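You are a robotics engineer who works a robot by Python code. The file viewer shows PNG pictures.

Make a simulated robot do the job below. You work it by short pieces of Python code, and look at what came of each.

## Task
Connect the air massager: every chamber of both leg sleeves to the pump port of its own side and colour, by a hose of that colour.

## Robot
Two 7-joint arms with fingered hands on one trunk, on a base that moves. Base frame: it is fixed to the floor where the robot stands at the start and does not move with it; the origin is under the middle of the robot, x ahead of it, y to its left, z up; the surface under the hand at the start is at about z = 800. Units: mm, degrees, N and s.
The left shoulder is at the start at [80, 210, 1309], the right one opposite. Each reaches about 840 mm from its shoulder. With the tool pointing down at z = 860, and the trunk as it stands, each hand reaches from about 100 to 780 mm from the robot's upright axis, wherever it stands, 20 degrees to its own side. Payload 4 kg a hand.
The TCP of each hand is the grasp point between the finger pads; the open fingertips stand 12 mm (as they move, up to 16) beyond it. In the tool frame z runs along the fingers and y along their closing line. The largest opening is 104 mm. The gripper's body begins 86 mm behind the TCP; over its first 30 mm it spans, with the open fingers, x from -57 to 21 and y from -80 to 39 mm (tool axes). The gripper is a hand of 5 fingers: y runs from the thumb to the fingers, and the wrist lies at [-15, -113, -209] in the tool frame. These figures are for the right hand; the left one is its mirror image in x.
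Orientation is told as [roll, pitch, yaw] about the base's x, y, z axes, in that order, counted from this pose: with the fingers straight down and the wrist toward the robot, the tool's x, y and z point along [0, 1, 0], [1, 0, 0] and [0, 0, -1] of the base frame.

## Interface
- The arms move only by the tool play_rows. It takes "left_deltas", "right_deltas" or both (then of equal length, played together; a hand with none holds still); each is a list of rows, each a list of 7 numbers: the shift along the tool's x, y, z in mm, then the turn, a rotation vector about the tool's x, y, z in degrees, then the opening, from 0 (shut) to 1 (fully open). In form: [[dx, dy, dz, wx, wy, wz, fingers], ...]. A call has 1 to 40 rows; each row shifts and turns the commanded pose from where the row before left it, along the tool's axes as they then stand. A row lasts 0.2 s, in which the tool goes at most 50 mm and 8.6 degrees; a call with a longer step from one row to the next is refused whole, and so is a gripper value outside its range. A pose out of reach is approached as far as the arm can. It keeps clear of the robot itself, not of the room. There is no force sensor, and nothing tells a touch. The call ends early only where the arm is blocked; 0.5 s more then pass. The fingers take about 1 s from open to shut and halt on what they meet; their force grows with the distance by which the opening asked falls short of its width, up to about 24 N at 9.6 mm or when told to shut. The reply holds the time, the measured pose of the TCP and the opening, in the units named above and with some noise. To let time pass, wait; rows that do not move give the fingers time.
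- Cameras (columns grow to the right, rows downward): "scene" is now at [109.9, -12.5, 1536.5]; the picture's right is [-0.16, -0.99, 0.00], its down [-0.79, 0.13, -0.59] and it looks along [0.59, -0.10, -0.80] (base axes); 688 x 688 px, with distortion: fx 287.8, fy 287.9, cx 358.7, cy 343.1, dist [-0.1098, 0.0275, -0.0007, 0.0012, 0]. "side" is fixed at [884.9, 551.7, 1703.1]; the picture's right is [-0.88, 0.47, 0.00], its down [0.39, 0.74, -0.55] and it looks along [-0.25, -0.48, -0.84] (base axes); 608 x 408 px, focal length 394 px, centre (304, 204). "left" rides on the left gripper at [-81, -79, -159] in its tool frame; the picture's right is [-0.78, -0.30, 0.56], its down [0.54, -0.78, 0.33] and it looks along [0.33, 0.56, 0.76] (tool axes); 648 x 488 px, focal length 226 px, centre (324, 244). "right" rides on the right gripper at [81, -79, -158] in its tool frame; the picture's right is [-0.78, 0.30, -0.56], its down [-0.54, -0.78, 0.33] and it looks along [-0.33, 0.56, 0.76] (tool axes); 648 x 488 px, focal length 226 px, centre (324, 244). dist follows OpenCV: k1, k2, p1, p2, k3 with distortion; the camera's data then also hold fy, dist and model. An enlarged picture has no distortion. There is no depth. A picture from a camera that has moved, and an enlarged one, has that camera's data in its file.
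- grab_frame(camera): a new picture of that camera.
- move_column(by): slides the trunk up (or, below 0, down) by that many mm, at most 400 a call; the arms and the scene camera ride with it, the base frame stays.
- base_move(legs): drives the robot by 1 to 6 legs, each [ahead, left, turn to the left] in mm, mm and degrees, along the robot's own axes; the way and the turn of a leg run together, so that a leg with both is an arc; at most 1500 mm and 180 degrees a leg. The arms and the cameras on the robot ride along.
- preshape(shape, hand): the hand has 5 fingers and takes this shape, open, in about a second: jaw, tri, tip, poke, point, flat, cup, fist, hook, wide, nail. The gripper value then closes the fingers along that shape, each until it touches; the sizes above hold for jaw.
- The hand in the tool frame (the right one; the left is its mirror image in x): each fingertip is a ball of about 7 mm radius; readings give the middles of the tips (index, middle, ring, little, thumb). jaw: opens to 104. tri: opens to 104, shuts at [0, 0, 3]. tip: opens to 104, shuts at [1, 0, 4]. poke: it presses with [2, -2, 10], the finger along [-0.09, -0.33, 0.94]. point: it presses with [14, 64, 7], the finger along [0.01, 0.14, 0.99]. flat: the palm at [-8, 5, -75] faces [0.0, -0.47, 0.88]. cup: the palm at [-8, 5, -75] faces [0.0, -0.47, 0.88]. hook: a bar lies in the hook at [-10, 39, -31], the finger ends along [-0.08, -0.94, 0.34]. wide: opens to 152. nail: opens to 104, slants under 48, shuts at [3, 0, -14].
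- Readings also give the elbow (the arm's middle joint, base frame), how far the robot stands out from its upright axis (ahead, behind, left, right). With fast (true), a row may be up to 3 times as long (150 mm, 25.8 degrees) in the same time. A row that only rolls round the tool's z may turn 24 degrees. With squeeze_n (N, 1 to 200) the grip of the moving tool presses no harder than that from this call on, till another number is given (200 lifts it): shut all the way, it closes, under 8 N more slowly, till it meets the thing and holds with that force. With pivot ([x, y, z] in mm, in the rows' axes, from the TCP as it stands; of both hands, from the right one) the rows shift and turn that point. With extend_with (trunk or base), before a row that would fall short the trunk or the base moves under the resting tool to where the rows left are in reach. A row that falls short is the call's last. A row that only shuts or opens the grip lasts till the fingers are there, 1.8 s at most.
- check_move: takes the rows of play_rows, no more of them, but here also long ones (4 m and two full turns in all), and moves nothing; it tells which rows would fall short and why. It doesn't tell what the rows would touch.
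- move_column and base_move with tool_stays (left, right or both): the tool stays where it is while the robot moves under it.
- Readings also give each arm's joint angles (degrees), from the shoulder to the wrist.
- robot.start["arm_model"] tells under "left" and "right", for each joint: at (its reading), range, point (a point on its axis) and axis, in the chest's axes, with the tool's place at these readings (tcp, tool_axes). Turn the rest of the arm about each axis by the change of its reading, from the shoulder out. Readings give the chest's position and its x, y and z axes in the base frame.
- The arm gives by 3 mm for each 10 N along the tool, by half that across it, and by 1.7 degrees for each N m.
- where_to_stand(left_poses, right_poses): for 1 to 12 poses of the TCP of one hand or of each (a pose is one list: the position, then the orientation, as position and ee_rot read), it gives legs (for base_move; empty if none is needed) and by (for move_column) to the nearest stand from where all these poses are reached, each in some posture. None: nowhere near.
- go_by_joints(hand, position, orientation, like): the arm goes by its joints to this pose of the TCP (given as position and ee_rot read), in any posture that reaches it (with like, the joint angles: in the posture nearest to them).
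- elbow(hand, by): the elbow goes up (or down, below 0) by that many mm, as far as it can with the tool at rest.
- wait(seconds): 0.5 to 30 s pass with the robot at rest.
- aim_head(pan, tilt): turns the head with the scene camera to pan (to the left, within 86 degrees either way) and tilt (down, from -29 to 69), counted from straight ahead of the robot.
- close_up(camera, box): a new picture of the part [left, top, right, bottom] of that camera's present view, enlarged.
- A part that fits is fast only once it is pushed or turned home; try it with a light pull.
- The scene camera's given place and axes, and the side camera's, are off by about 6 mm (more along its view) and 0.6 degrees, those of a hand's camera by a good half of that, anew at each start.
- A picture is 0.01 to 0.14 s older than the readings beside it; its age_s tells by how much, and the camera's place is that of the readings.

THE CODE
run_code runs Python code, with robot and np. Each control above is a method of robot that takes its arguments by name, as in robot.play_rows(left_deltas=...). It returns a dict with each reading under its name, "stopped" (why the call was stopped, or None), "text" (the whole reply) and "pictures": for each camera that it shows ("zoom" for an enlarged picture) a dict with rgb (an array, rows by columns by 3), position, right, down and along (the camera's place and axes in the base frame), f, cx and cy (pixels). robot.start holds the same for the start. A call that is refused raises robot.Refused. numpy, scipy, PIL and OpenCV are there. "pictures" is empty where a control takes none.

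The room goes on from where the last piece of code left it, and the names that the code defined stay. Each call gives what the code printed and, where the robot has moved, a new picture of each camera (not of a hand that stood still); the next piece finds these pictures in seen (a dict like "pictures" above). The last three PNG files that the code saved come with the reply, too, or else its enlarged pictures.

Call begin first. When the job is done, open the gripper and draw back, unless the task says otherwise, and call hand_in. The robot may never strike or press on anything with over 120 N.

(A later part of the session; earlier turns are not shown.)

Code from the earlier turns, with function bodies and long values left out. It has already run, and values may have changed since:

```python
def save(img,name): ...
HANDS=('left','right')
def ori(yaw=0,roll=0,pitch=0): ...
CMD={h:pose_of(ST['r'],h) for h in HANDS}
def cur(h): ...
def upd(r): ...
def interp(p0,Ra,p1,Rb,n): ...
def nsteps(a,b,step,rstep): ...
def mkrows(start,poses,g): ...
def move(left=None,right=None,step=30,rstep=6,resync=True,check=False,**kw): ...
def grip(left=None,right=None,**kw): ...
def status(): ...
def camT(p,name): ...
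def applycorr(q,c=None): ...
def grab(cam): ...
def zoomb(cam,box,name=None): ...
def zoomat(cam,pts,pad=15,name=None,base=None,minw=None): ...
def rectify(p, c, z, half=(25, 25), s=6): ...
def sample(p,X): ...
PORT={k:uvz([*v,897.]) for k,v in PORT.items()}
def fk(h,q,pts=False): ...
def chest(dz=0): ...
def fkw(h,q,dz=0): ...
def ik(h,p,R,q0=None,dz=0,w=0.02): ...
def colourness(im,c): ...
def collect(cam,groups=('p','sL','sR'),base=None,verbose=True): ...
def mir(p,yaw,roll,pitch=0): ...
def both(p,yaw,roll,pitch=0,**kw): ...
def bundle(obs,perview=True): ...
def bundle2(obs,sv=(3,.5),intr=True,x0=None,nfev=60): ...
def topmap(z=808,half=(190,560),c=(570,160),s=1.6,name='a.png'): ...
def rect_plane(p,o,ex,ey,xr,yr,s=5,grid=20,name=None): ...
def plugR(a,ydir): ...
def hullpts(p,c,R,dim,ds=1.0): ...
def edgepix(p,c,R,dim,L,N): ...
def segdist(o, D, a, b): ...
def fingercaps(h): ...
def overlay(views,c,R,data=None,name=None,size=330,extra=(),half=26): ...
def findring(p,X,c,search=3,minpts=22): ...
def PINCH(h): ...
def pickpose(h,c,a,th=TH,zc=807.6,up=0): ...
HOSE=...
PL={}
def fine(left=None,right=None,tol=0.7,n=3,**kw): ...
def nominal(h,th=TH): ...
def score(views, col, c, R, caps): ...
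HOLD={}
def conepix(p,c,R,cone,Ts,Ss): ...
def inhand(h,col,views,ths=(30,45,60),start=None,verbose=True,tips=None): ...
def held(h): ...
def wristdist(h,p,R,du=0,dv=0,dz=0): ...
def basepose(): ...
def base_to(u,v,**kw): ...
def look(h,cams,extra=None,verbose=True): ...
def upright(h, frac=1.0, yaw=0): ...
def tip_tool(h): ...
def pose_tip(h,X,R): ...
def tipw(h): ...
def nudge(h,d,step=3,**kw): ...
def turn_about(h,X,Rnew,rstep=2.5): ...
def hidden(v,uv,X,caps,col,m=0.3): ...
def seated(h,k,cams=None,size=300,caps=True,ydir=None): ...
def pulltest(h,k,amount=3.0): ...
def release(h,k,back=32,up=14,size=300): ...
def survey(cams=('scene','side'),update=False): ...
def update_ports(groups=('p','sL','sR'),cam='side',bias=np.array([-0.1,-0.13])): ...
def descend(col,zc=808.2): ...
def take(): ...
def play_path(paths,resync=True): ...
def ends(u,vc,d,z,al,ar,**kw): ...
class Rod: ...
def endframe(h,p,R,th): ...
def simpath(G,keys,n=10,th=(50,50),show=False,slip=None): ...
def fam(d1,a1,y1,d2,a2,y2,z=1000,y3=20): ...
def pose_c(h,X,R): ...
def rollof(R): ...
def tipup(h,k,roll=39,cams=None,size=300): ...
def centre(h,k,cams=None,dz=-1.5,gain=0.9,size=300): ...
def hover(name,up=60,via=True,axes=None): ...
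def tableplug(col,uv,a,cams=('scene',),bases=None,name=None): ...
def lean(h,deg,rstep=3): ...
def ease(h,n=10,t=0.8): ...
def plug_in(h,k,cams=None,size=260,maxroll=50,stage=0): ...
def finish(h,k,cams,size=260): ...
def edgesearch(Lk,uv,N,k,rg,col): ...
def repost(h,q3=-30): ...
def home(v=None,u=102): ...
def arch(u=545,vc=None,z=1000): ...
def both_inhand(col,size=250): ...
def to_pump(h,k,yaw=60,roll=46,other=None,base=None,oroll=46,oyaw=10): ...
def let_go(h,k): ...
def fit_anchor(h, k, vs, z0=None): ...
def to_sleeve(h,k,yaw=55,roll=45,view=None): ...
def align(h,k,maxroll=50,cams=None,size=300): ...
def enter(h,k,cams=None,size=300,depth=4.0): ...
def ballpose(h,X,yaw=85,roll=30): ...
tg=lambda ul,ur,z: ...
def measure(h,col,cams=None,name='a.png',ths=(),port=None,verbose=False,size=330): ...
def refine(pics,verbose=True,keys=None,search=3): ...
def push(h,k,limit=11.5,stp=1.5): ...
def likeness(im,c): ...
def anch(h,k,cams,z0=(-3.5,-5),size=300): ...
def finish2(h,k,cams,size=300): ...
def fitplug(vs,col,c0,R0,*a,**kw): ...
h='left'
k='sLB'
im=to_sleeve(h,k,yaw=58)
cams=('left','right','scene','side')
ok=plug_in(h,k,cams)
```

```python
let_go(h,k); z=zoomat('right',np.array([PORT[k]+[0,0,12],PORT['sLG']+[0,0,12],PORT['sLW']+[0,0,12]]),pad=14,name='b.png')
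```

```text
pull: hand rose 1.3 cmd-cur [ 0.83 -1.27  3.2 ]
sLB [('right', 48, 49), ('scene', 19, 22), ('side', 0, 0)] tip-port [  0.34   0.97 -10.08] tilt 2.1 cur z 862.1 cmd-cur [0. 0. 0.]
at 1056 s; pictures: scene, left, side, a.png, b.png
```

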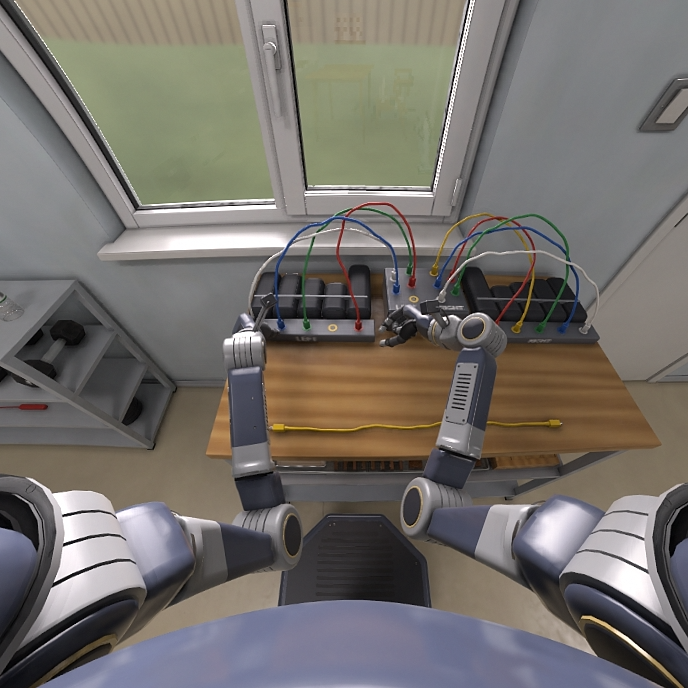

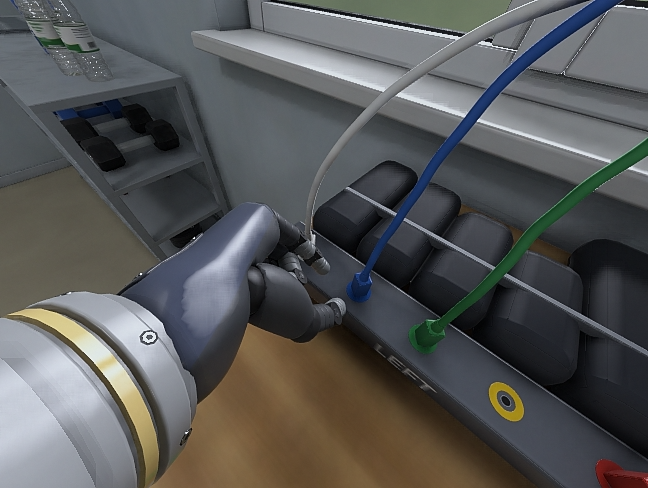

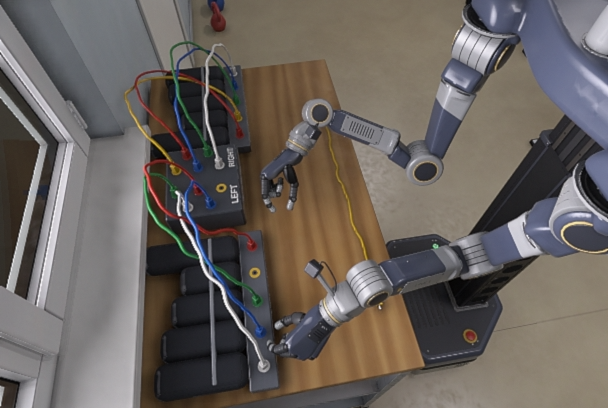

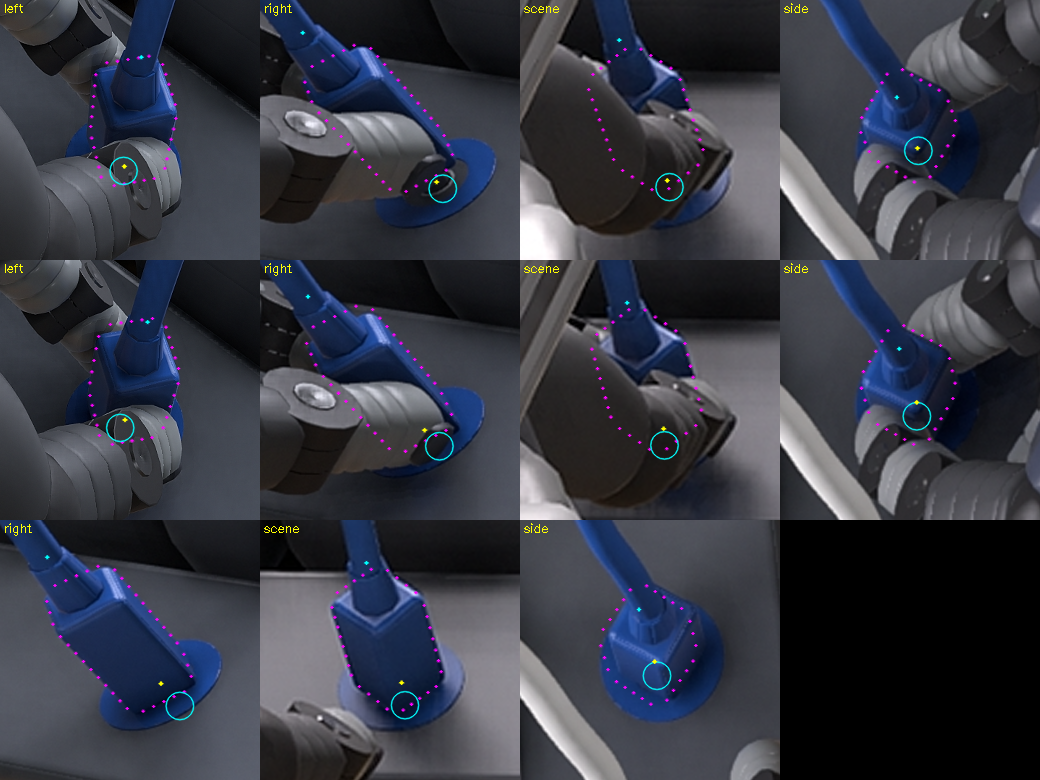

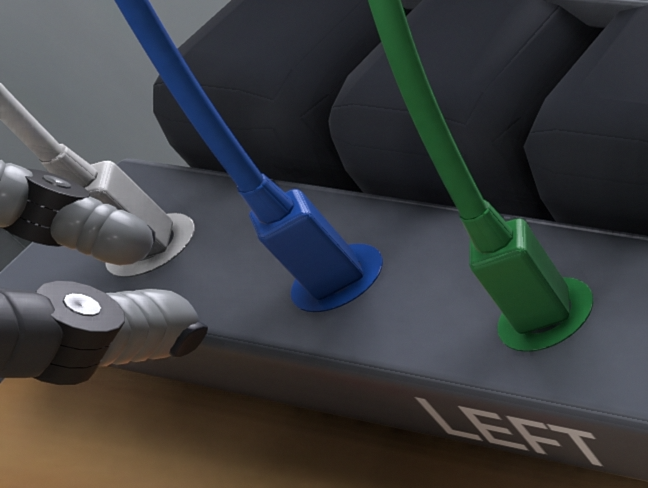

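```python
home(207,u=45)
HOSE['YB']=((452,527),(460,-110))
im=hover('YB'); grip(left=.18,right=.18); im2=descend('Y'); save(im2,'a.png'); print({h:PL[h][0].round(1) for h in HANDS}); status()
```

```text
off target right [ 0.75 -3.15  0.8 ] 0.1
[]
base [ 42.4 208.4  -0.4]
plug Y [453.47 529.44 803.85] [-0.01  1.    0.02] [('left', 56, 60)]
plug Y [ 461.32 -112.81  804.14] [-0.02 -1.    0.01] [('right', 54, 57)]
plug Y [452.82 525.17 806.  ] [0.01 1.   0.01] [('left', 43, 44)]
plug Y [ 460.66 -110.36  805.96] [-0.01 -1.   -0.  ] [('right', 25, 26)]
{'left': array([-0.9, -1. , -0.3]), 'right': array([-0.4,  0.2,  0.2])}
{'left': array([452.8, 525.2, 806. ]), 'right': array([ 460.7, -110.4,  806. ])}
left [452.65 519.4  809.8 ] rpy [49.9  0.2 -0.3] w 18.2 q [53.0, -19.9, -51.7, 108.2, -59.7, -53.1, -9.2] elbow [ 41.17 340.59 907.8 ]
right [ 461.16 -105.46  810.3 ] rpy [-49.8   0.1  -1. ] w 19.0 q [55.3, -17.1, -53.4, 107.0, -58.1, -54.7, -8.8] elbow [ 54.54  73.24 904.1 ]
chest [  45.33  210.62 1188.8 ] t 1078.2
at 1078 s; pictures: scene, right, left, side, a.png
```

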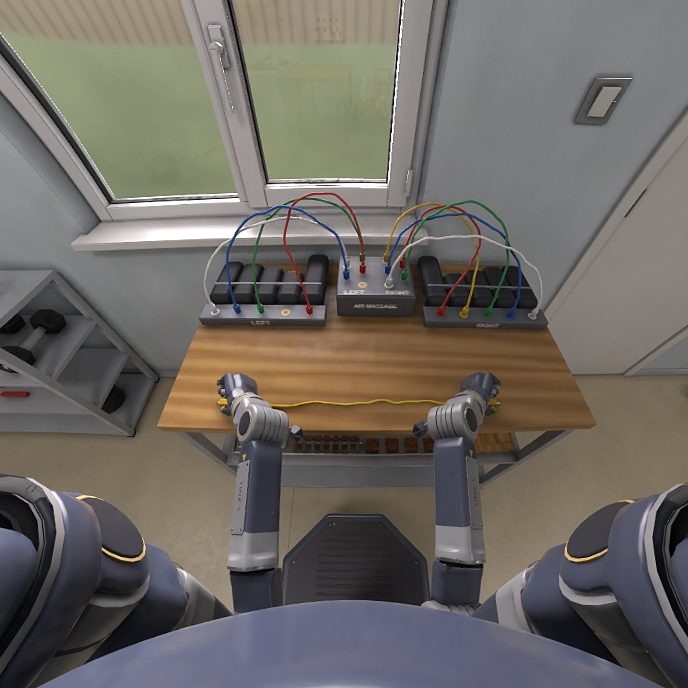

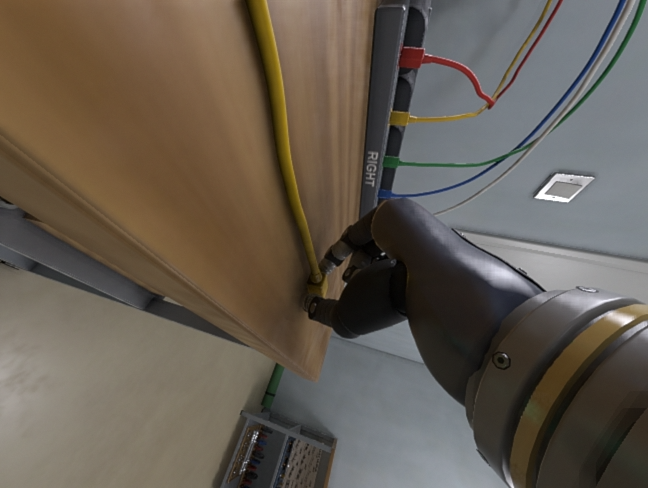

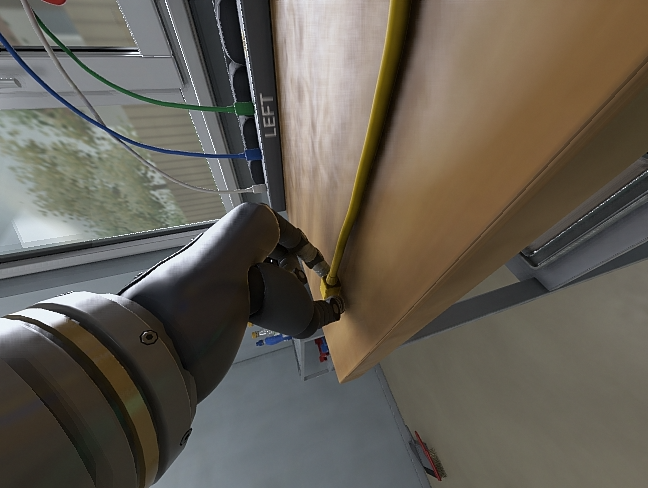

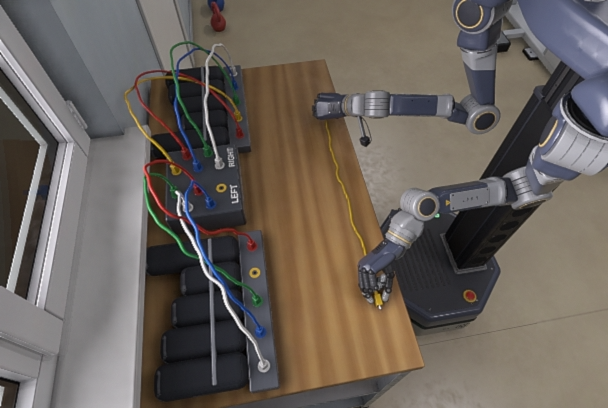

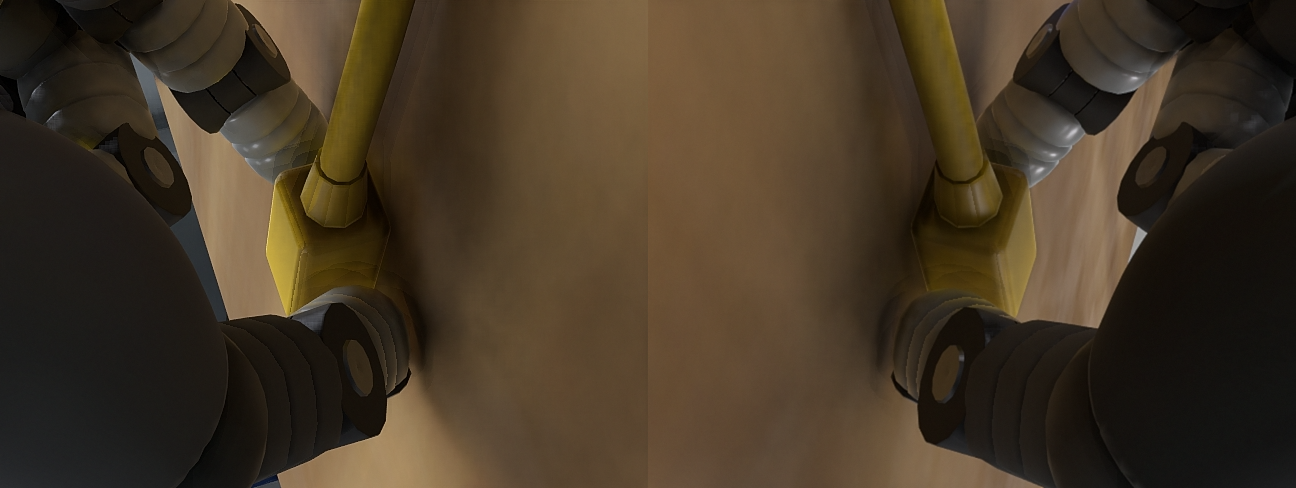

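```python
im=take(); save(im,'b.png'); save(both_inhand('Y'),'a.png')
```

```text
left 8.9 [-0.4, 11.9, 3.6] [-0.5, -11.3, 3.4]
right 10.4 [1.0, 11.0, 4.3] [1.5, -11.9, 1.6]
left [('left', 17, 18), ('scene', 18, 30), ('side', 32, 42)] c_tool [ 1.08 -0.16  6.45] theta 46.2 a_y 1.5 axis [0.03 1.   0.06] tip [454.99 545.27 819.96]
right [('right', 17, 19), ('scene', 21, 23), ('side', 0, 0)] c_tool [0.32 1.53 9.69] theta 60.2 a_y -0.3 axis [-0.02 -0.98 -0.18] tip [ 460.91 -134.49  810.65]
at 1081 s; pictures: scene, right, left, side, b.png, a.png
```

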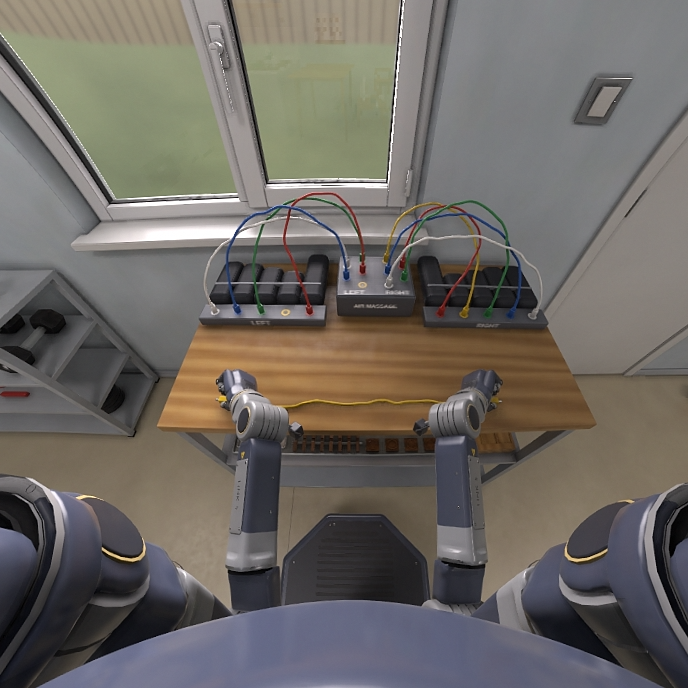

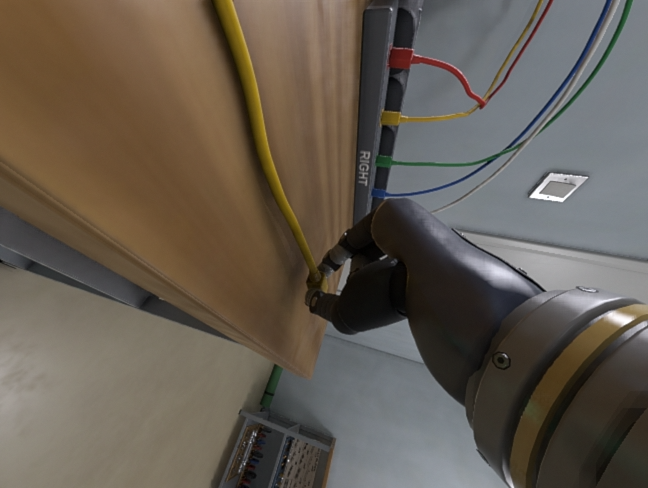

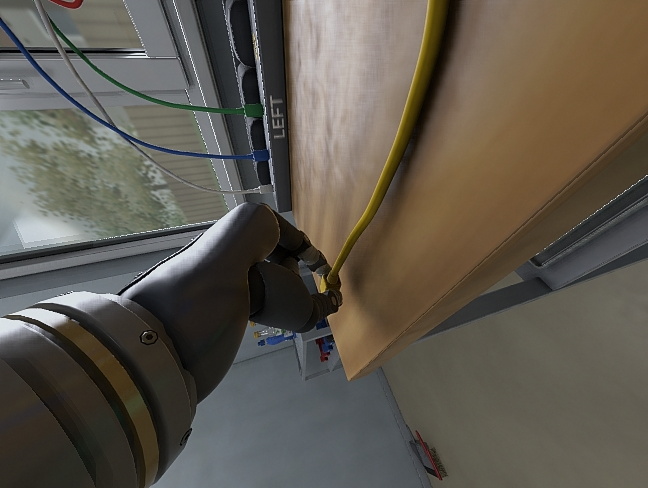

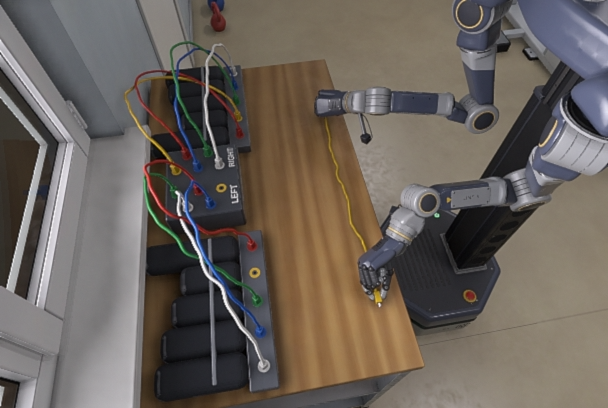

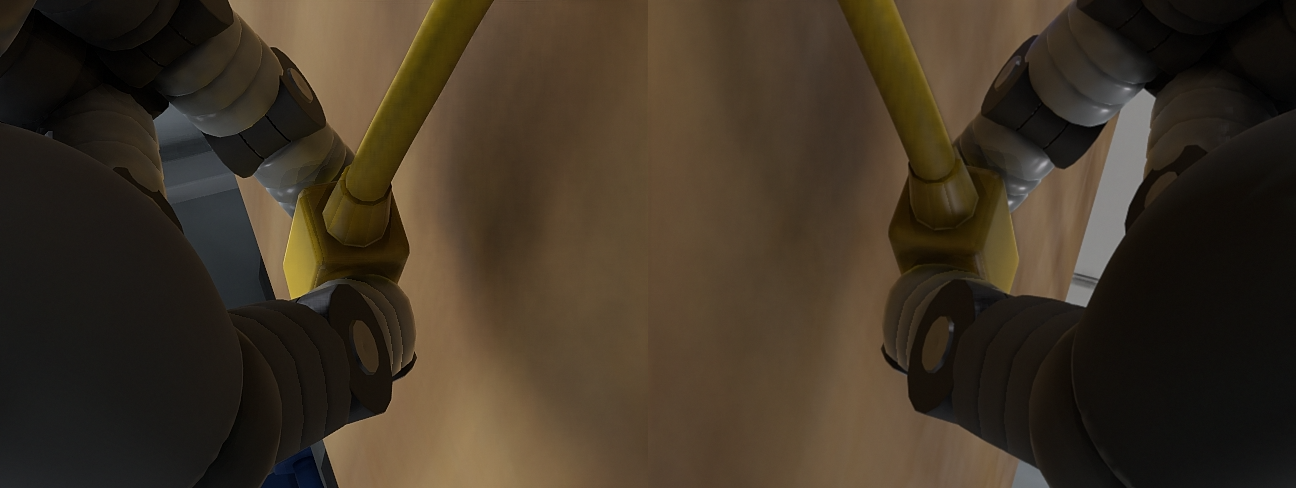

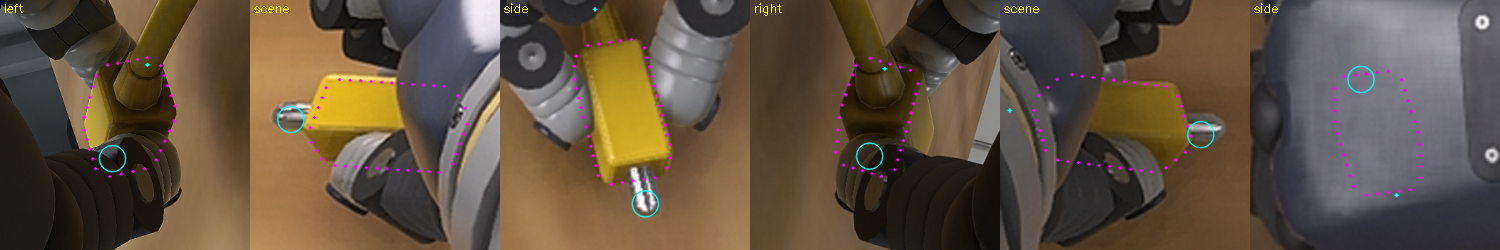

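```python
print(arch(u=500)); HOLD.clear(); save(both_inhand('Y'),'a.png')
```

```text
off target right [2.03 1.76 2.7 ] 0.1
[]
True
left [('left', 26, 29), ('scene', 24, 26), ('side', 1, 8)] c_tool [0.88 0.51 6.1 ] theta 43.3 a_y -4.8 axis [-0.06 -0.06 -1.  ] tip [500.08 354.97 974.22]
right [('right', 24, 24), ('scene', 21, 25), ('side', 25, 27)] c_tool [-1.13 -0.96  3.64] theta 42.1 a_y -1.4 axis [-0.02  0.03 -1.  ] tip [498.8   57.57 971.77]
at 1090 s; pictures: scene, right, left, side, a.png
```

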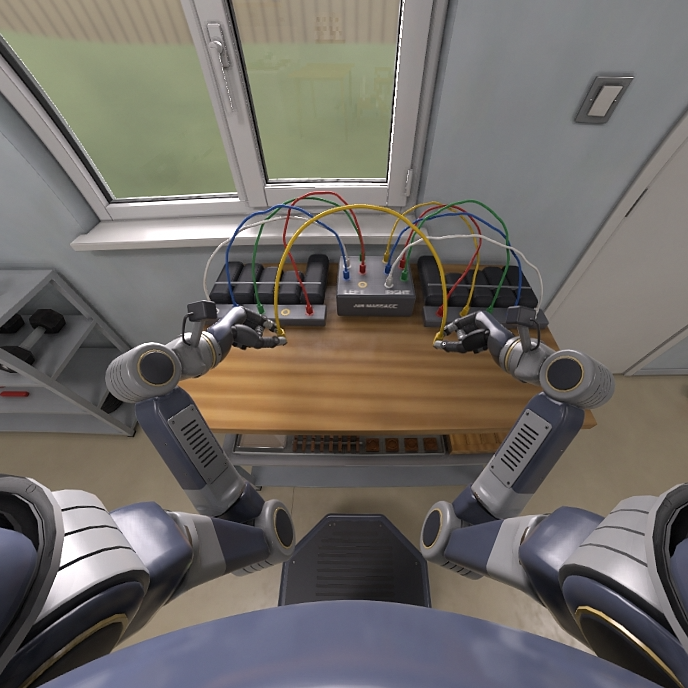

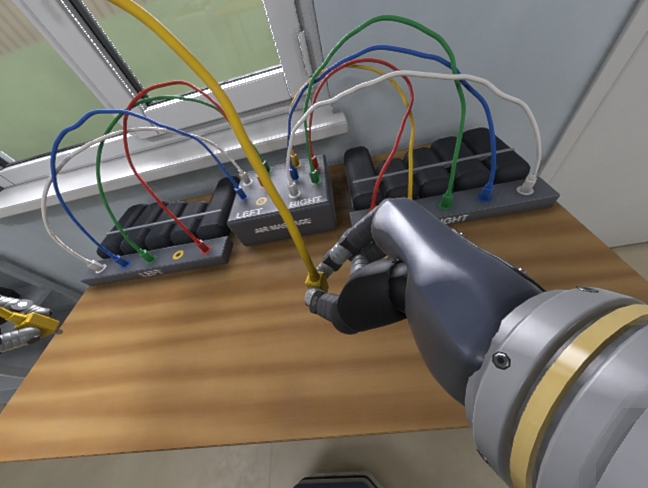

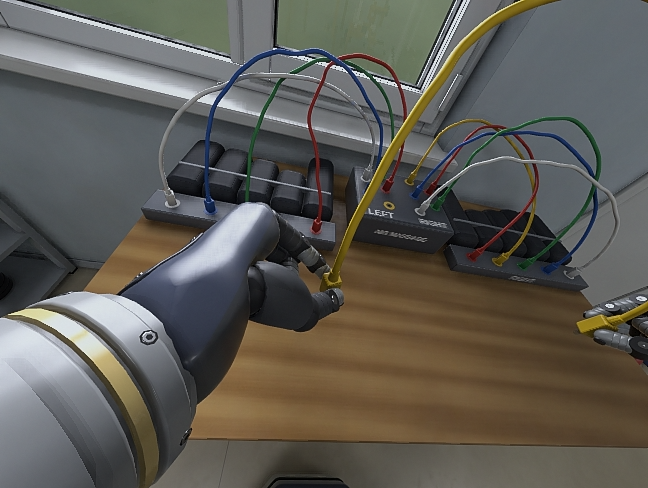

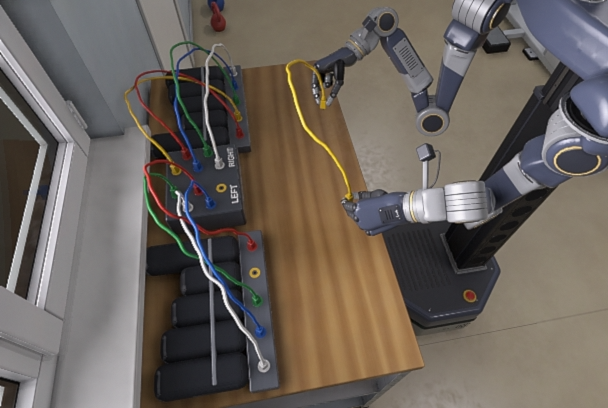

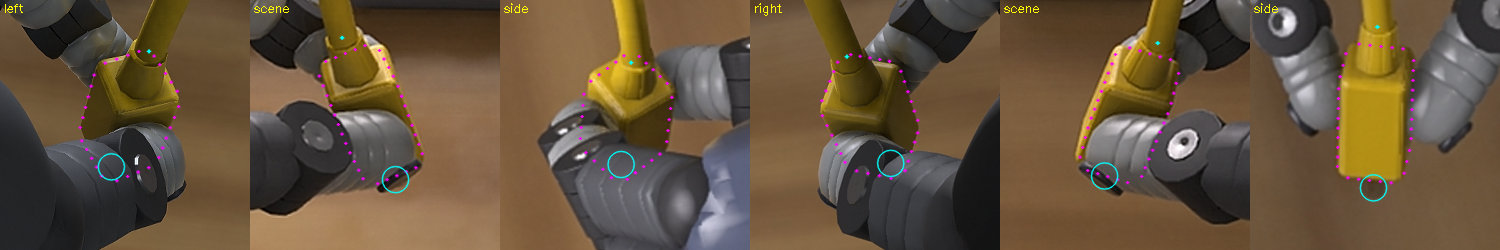

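```python
h='right';k='pLY'
im=to_pump(h,k,yaw=63,other=[640,465,945]); save(im,'a.png'); status()
```

```text
base [100.7 302.5   0.8]
p 5 shift [-0.05  0.07  0.01] res 0.11
off target right [-2.42 -0.21 -2.6 ] 0.2
[]
off target left [3.56 0.14 1.3 ] 0.2
[]
off target right [3.08 1.78 3.23] 0.3
[]
right [9, 27, 0, 13]  c_tool [-0.1  0.1  5.6] theta 41.9 axis [-0.02 -0.03 -1.  ] tip-port [-5.9  2.8 46.2] cmd-cur [0. 0. 0.]
left [643.56 465.14 946.3 ] rpy [-45.9  -0.2   9.9] w 8.5 q [-23.6, 29.3, 49.5, 101.9, 25.9, -90.8, 5.0] elbow [300.69 447.   918.  ]
right [777.57 201.23 958.1 ] rpy [ 46.1   0.3 -63.1] w 10.5 q [-43.3, 42.3, 39.5, 82.2, -46.5, -61.0, 80.5] elbow [315.38 237.38 957.4 ]
chest [ 107.15  305.46 1185.6 ] t 1096.5
at 1098 s; pictures: scene, right, left, side, a.png
```

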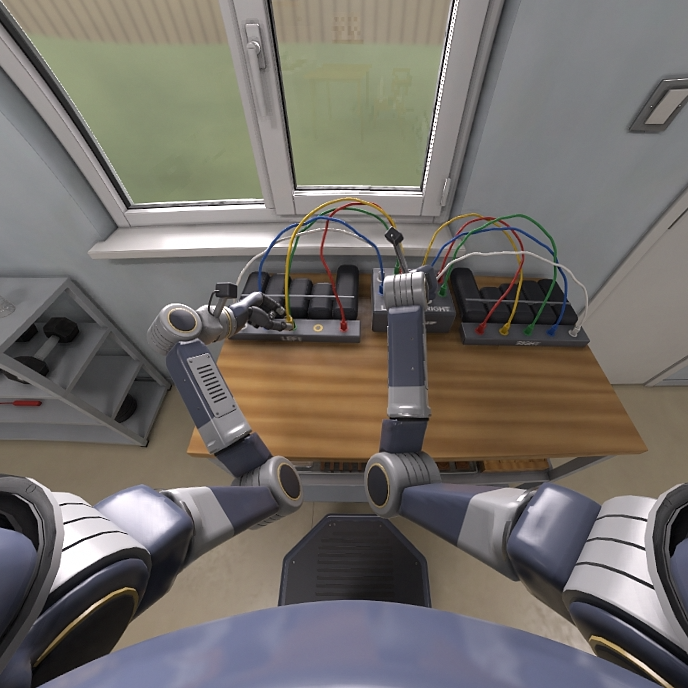

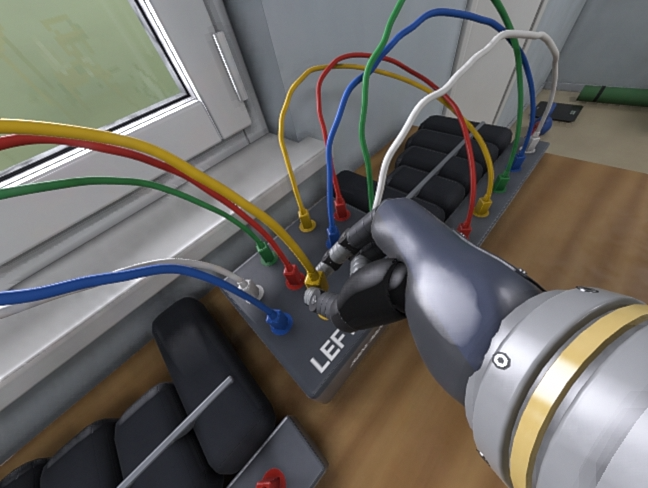

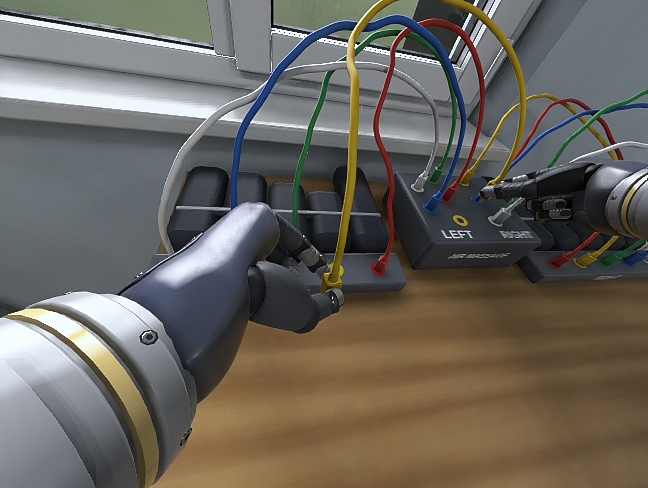

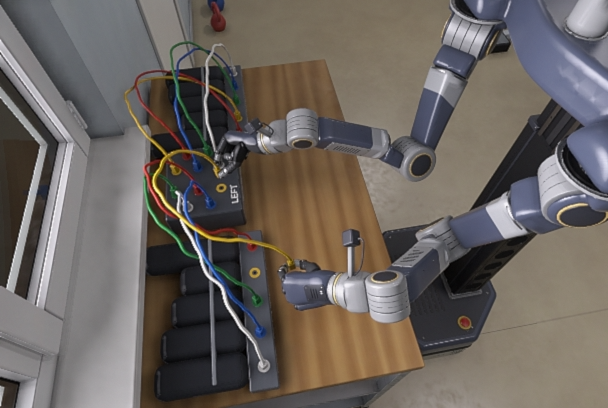

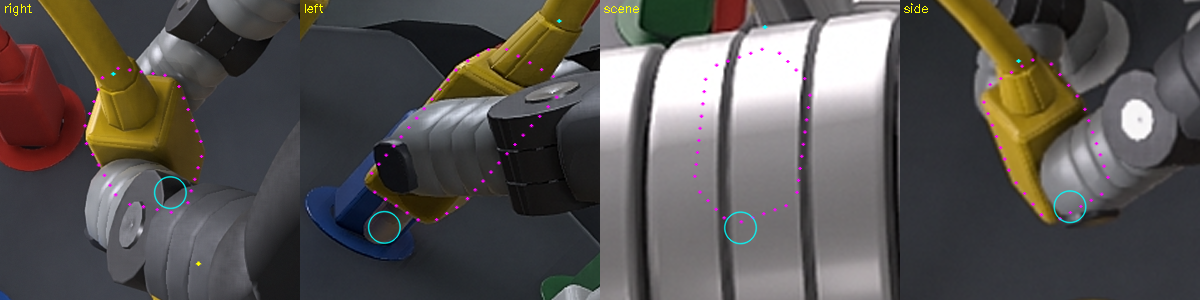

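```python
cams=('right','left','side')
ok=plug_in(h,k,cams); print(ok)
if ok: let_go(h,k)
```

```text
hand [ 48.08   1.11 -63.08]
right [11, 28, 9]  c_tool [0.9 1.4 6.4] theta 42.7 axis [ 0.02 -0.   -1.  ] tip-port [ 0.4 -1.7  8.2] cmd-cur [0. 0. 0.]
right [9, 28, 9]  c_tool [-0.2  1.9  6.1] theta 43.7 axis [ 0.07 -0.08 -0.99] tip-port [ 1.1 -3.2  3.1] cmd-cur [-0.4  0.3 -0.8]
right [8, 20, 10]  c_tool [-1.   2.1  5.1] theta 43.5 axis [ 0.07 -0.08 -0.99] tip-port [ 0.9 -2.   2.4] cmd-cur [-1.9 -0.1 -0.3]
right [7, 14, 8]  c_tool [-1.5  1.6  5.6] theta 43.6 axis [ 0.07 -0.07 -1.  ] tip-port [-0.4  0.1  2.4] cmd-cur [-1.4 -0.2 -1. ]
right [13, 14, 18]  c_tool [0.1 1.4 4.4] theta 40.5 axis [-0.06  0.08 -1.  ] tip-port [-3.3  2.8 -1.2] cmd-cur [-1.   0.4 -3.6]
not in the hole
False
at 1104 s; pictures: scene, right, side, a.png
```

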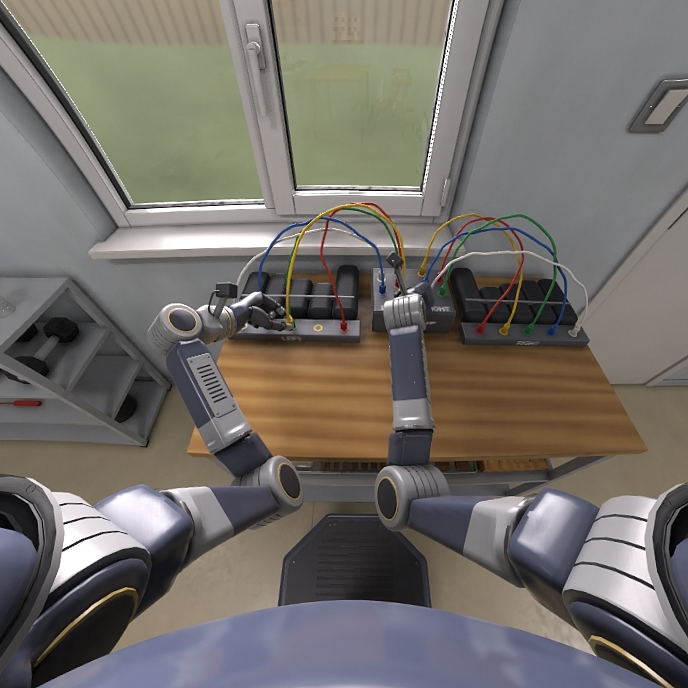

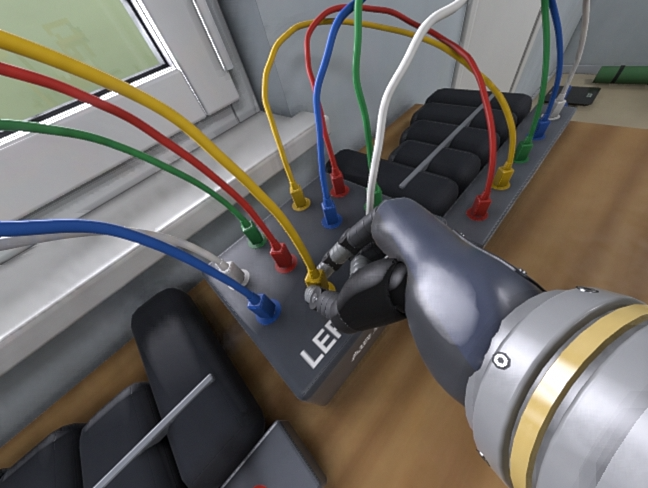

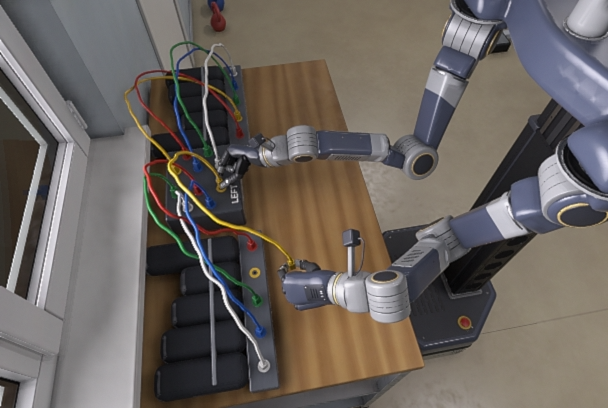

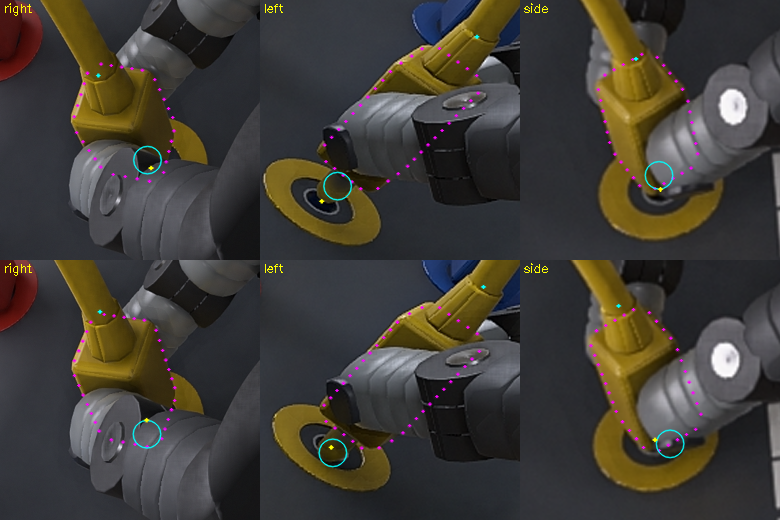

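```python
nudge(h,[0,0,4.5],step=2); nudge(h,[2.8,-2.2,0],step=1.5)
im=measure(h,'Y',port=k,cams=cams,size=460)
```

```text
right [8, 12, 16]  c_tool [-1.9  2.3  6.1] theta 40.8 axis [ 0.01 -0.07 -1.  ] tip-port [ 0.3 -2.8 -2.2] cmd-cur [ 0.  -0.1 -0.8]
at 1108 s; pictures: scene, side, a.png
```

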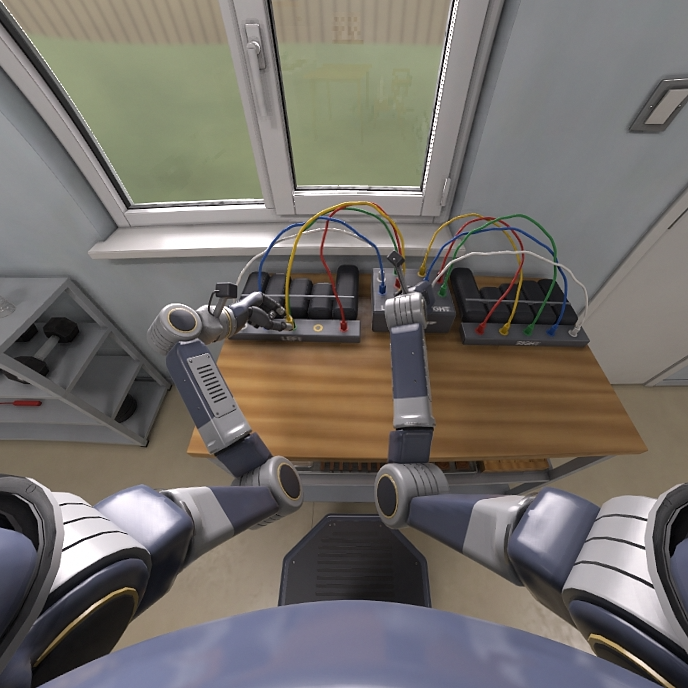

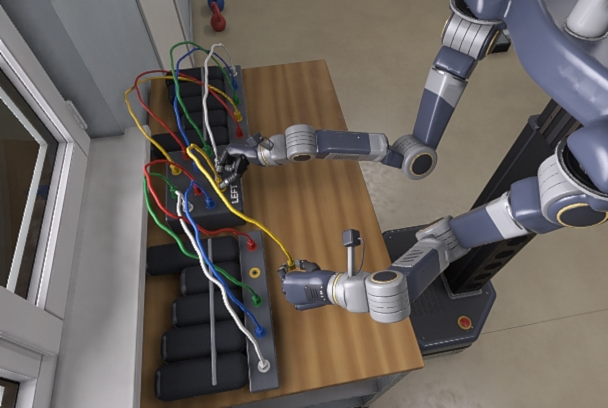

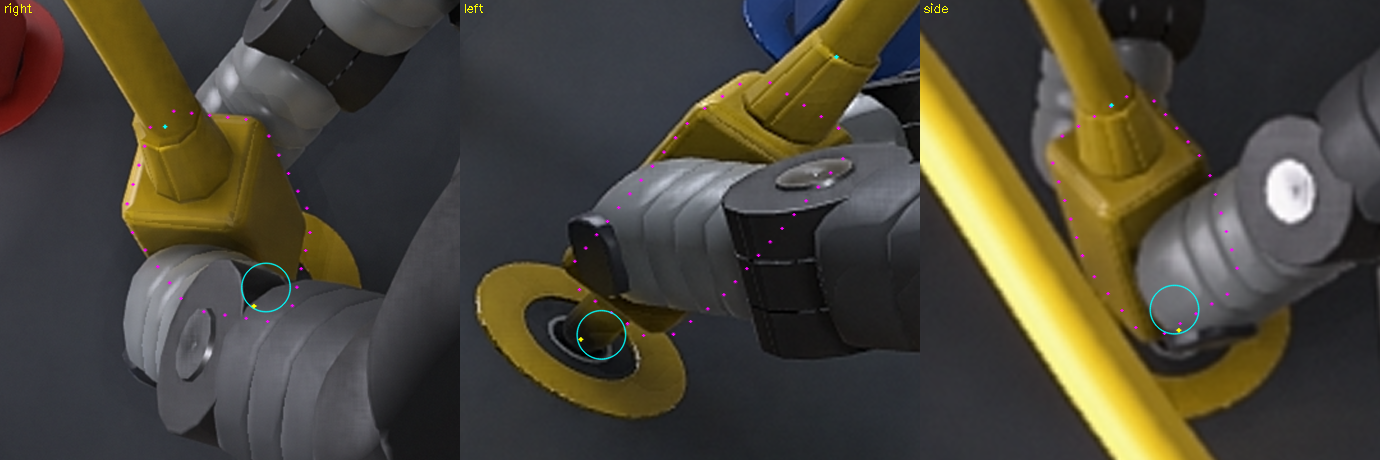

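```python
z0=cur(h)[0][2]
for i in range(6):
    nudge(h,[0,0,-1.3],step=1.3); e=(CMD[h][0]-cur(h)[0]); print(round(z0-cur(h)[0][2],1),e.round(1))
    if e[2]<-3.5: break
save(anch(h,k,cams,size=460),'a.png')
```

```text
1.1 [-0.7  2.4 -1. ]
1.9 [ 1.   1.1 -1.5]
4.6 [ 0.7  2.4 -0.1]
4.9 [ 0.5  2.3 -1.1]
4.7 [-0.4  0.5 -2.6]
6.0 [-0.   1.  -2.6]
anchored [('right', 10, 13), ('left', 17, 22), ('side', 12, 13)] tip-port [-0.04  0.05 -5.18] axis [-0.01  0.03 -1.  ]
cmd-cur [-0.03  1.01 -2.59]
at 1111 s; pictures: scene, right, side, a.png
```

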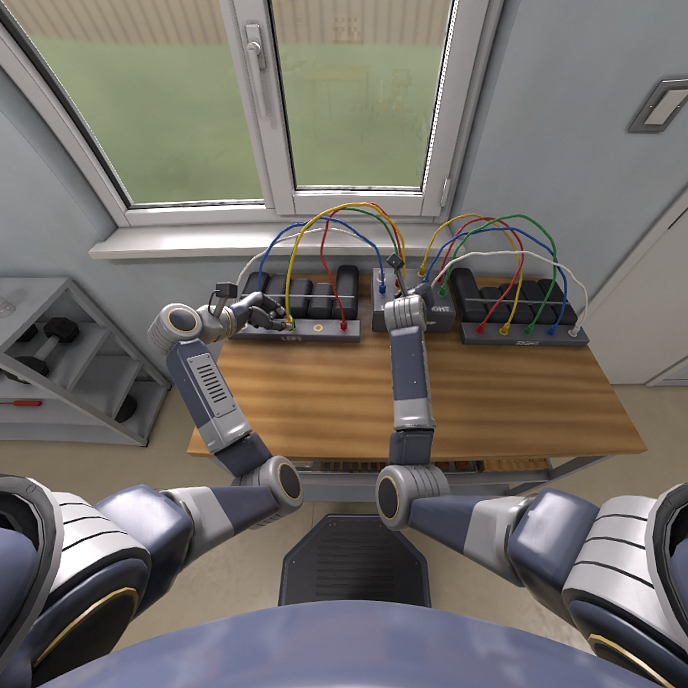

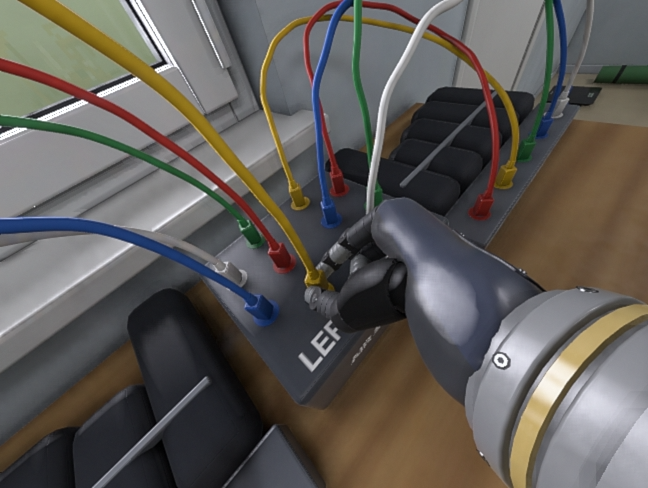

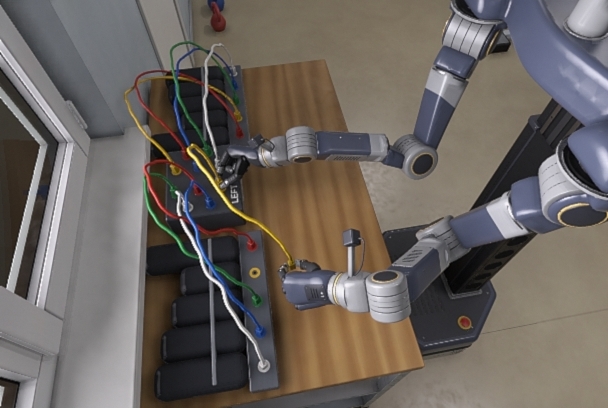

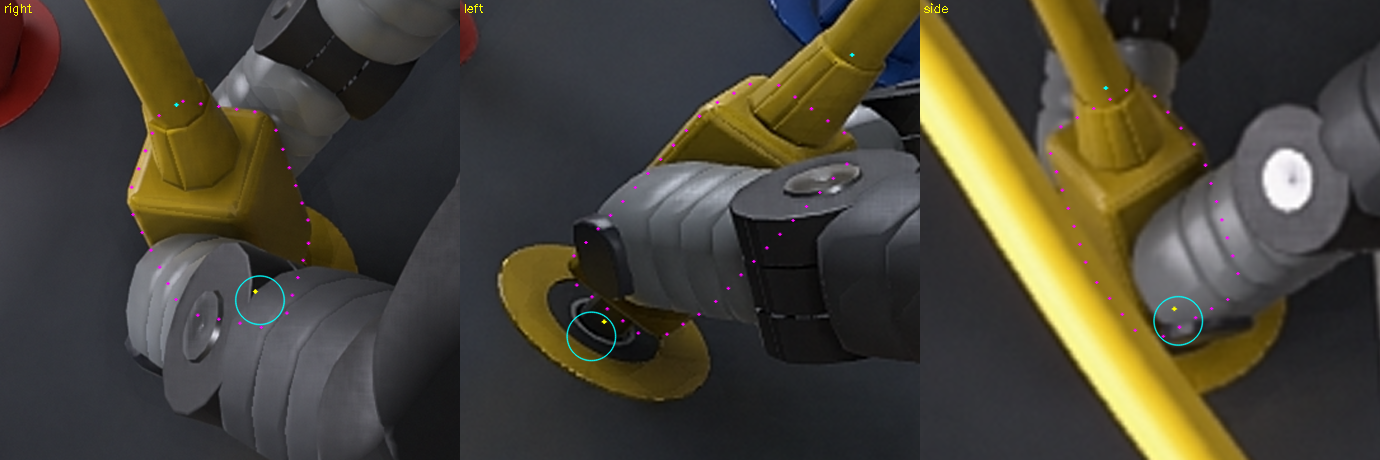

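```python
ok=finish2(h,k,cams,size=260); print(ok)
if ok: let_go(h,k)
```

```text
anchored [('right', 8, 9), ('left', 13, 13), ('side', 9, 10)] tip-port [-0.11 -0.03 -4.52] axis [-0.03 -0.01 -1.  ]
cmd-cur [-1.78  1.13 -3.54]
need 5.5 e0 -3.5 [(0.2, -4.8), (0.4, -6.1), (1.5, -6.5), (1.2, -8.3), (5.6, -5.4), (7.5, -5.0), (7.6, -6.4), (7.8, -7.7), (7.9, -9.1), (7.2, -11.3), (7.4, -12.6)]
pLY [('right', 5, 9), ('left', 13, 15), ('side', 12, 12)] tip-port [ -0.46  -1.04 -10.63] tilt 2.6 cur z 899.2 cmd-cur [  0.39   0.57 -12.64]
True
pull: hand rose 2.5 cmd-cur [-1.44  1.12  2.  ]
pLY [('left', 24, 25), ('scene', 3, 3), ('side', 14, 14)] tip-port [-1.81  2.49 -9.8 ] tilt 5.5 cur z 913.7 cmd-cur [0. 0. 0.]
at 1126 s; pictures: scene, right, side, a.png
```

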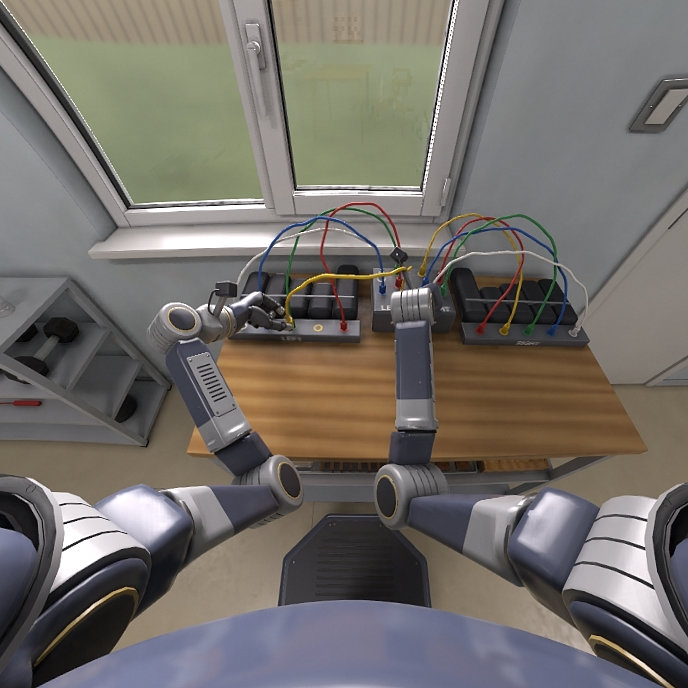

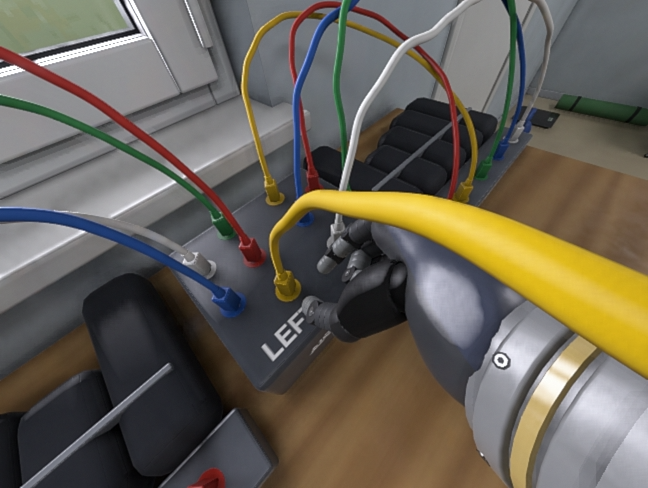

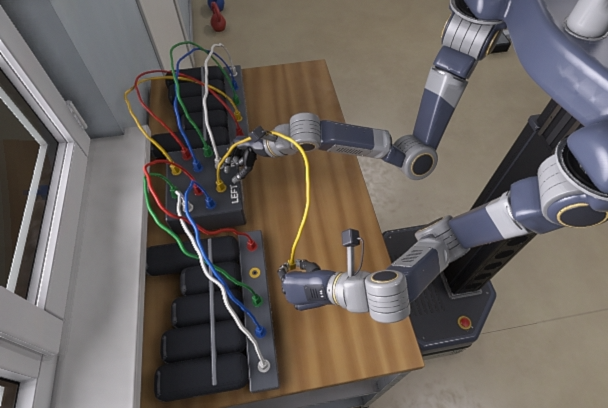

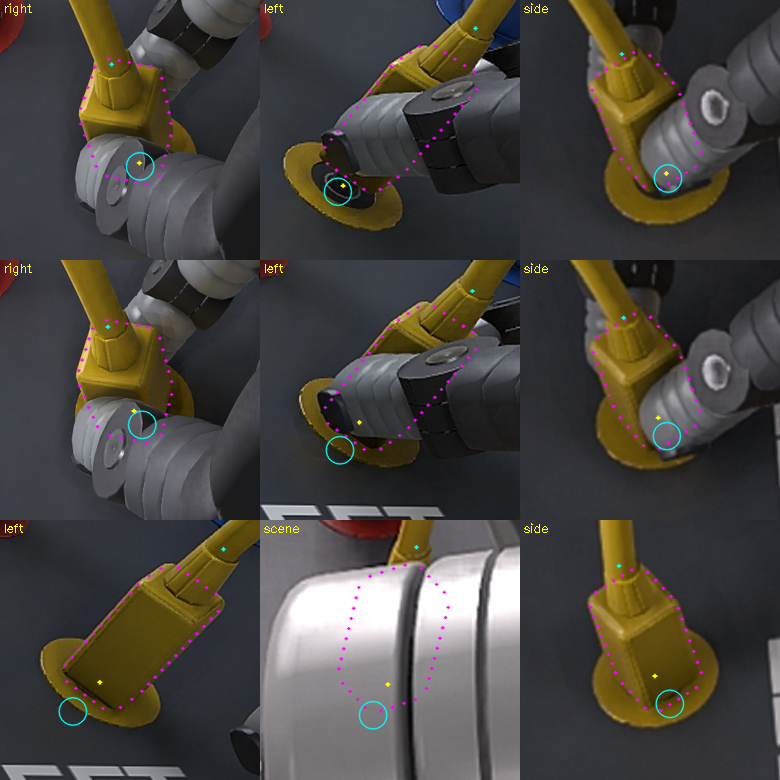

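```python
p,Rt=cur('right'); move(right=(np.array([655,p[1]-15,920]),Rt),step=12)
move(right=(np.array([630,140,905]),ori(0,45)),step=15,rstep=6)
h='left';k='sLY'
im=measure(h,'Y',ths=(25,40,55),cams=('left','right','scene','side'),size=300); status()
```

```text
off target right [2.02 0.82 2.4 ] 0.0
[]
off target right [-2.11 -2.33  0.  ] 0.2
[]
left [10, 65, 10, 13]  c_tool [-0.8  2.5  6.2] theta 42.7 axis [-0.07  0.01 -1.  ]
left [641.43 466.86 945.6 ] rpy [-45.8   0.3  10. ] w 8.9 q [-23.4, 29.5, 49.4, 101.7, 25.6, -91.1, 5.2] elbow [300.86 448.73 920.7 ]
right [627.89 137.67 905.  ] rpy [45.  -0.2  0.1] w 25.4 q [-16.8, 26.6, 48.7, 95.3, 33.5, -94.1, -7.3] elbow [296.9  148.62 913.7 ]
chest [ 106.07  304.27 1187.4 ] t 1130.6
at 1131 s; pictures: scene, right, side, a.png
```

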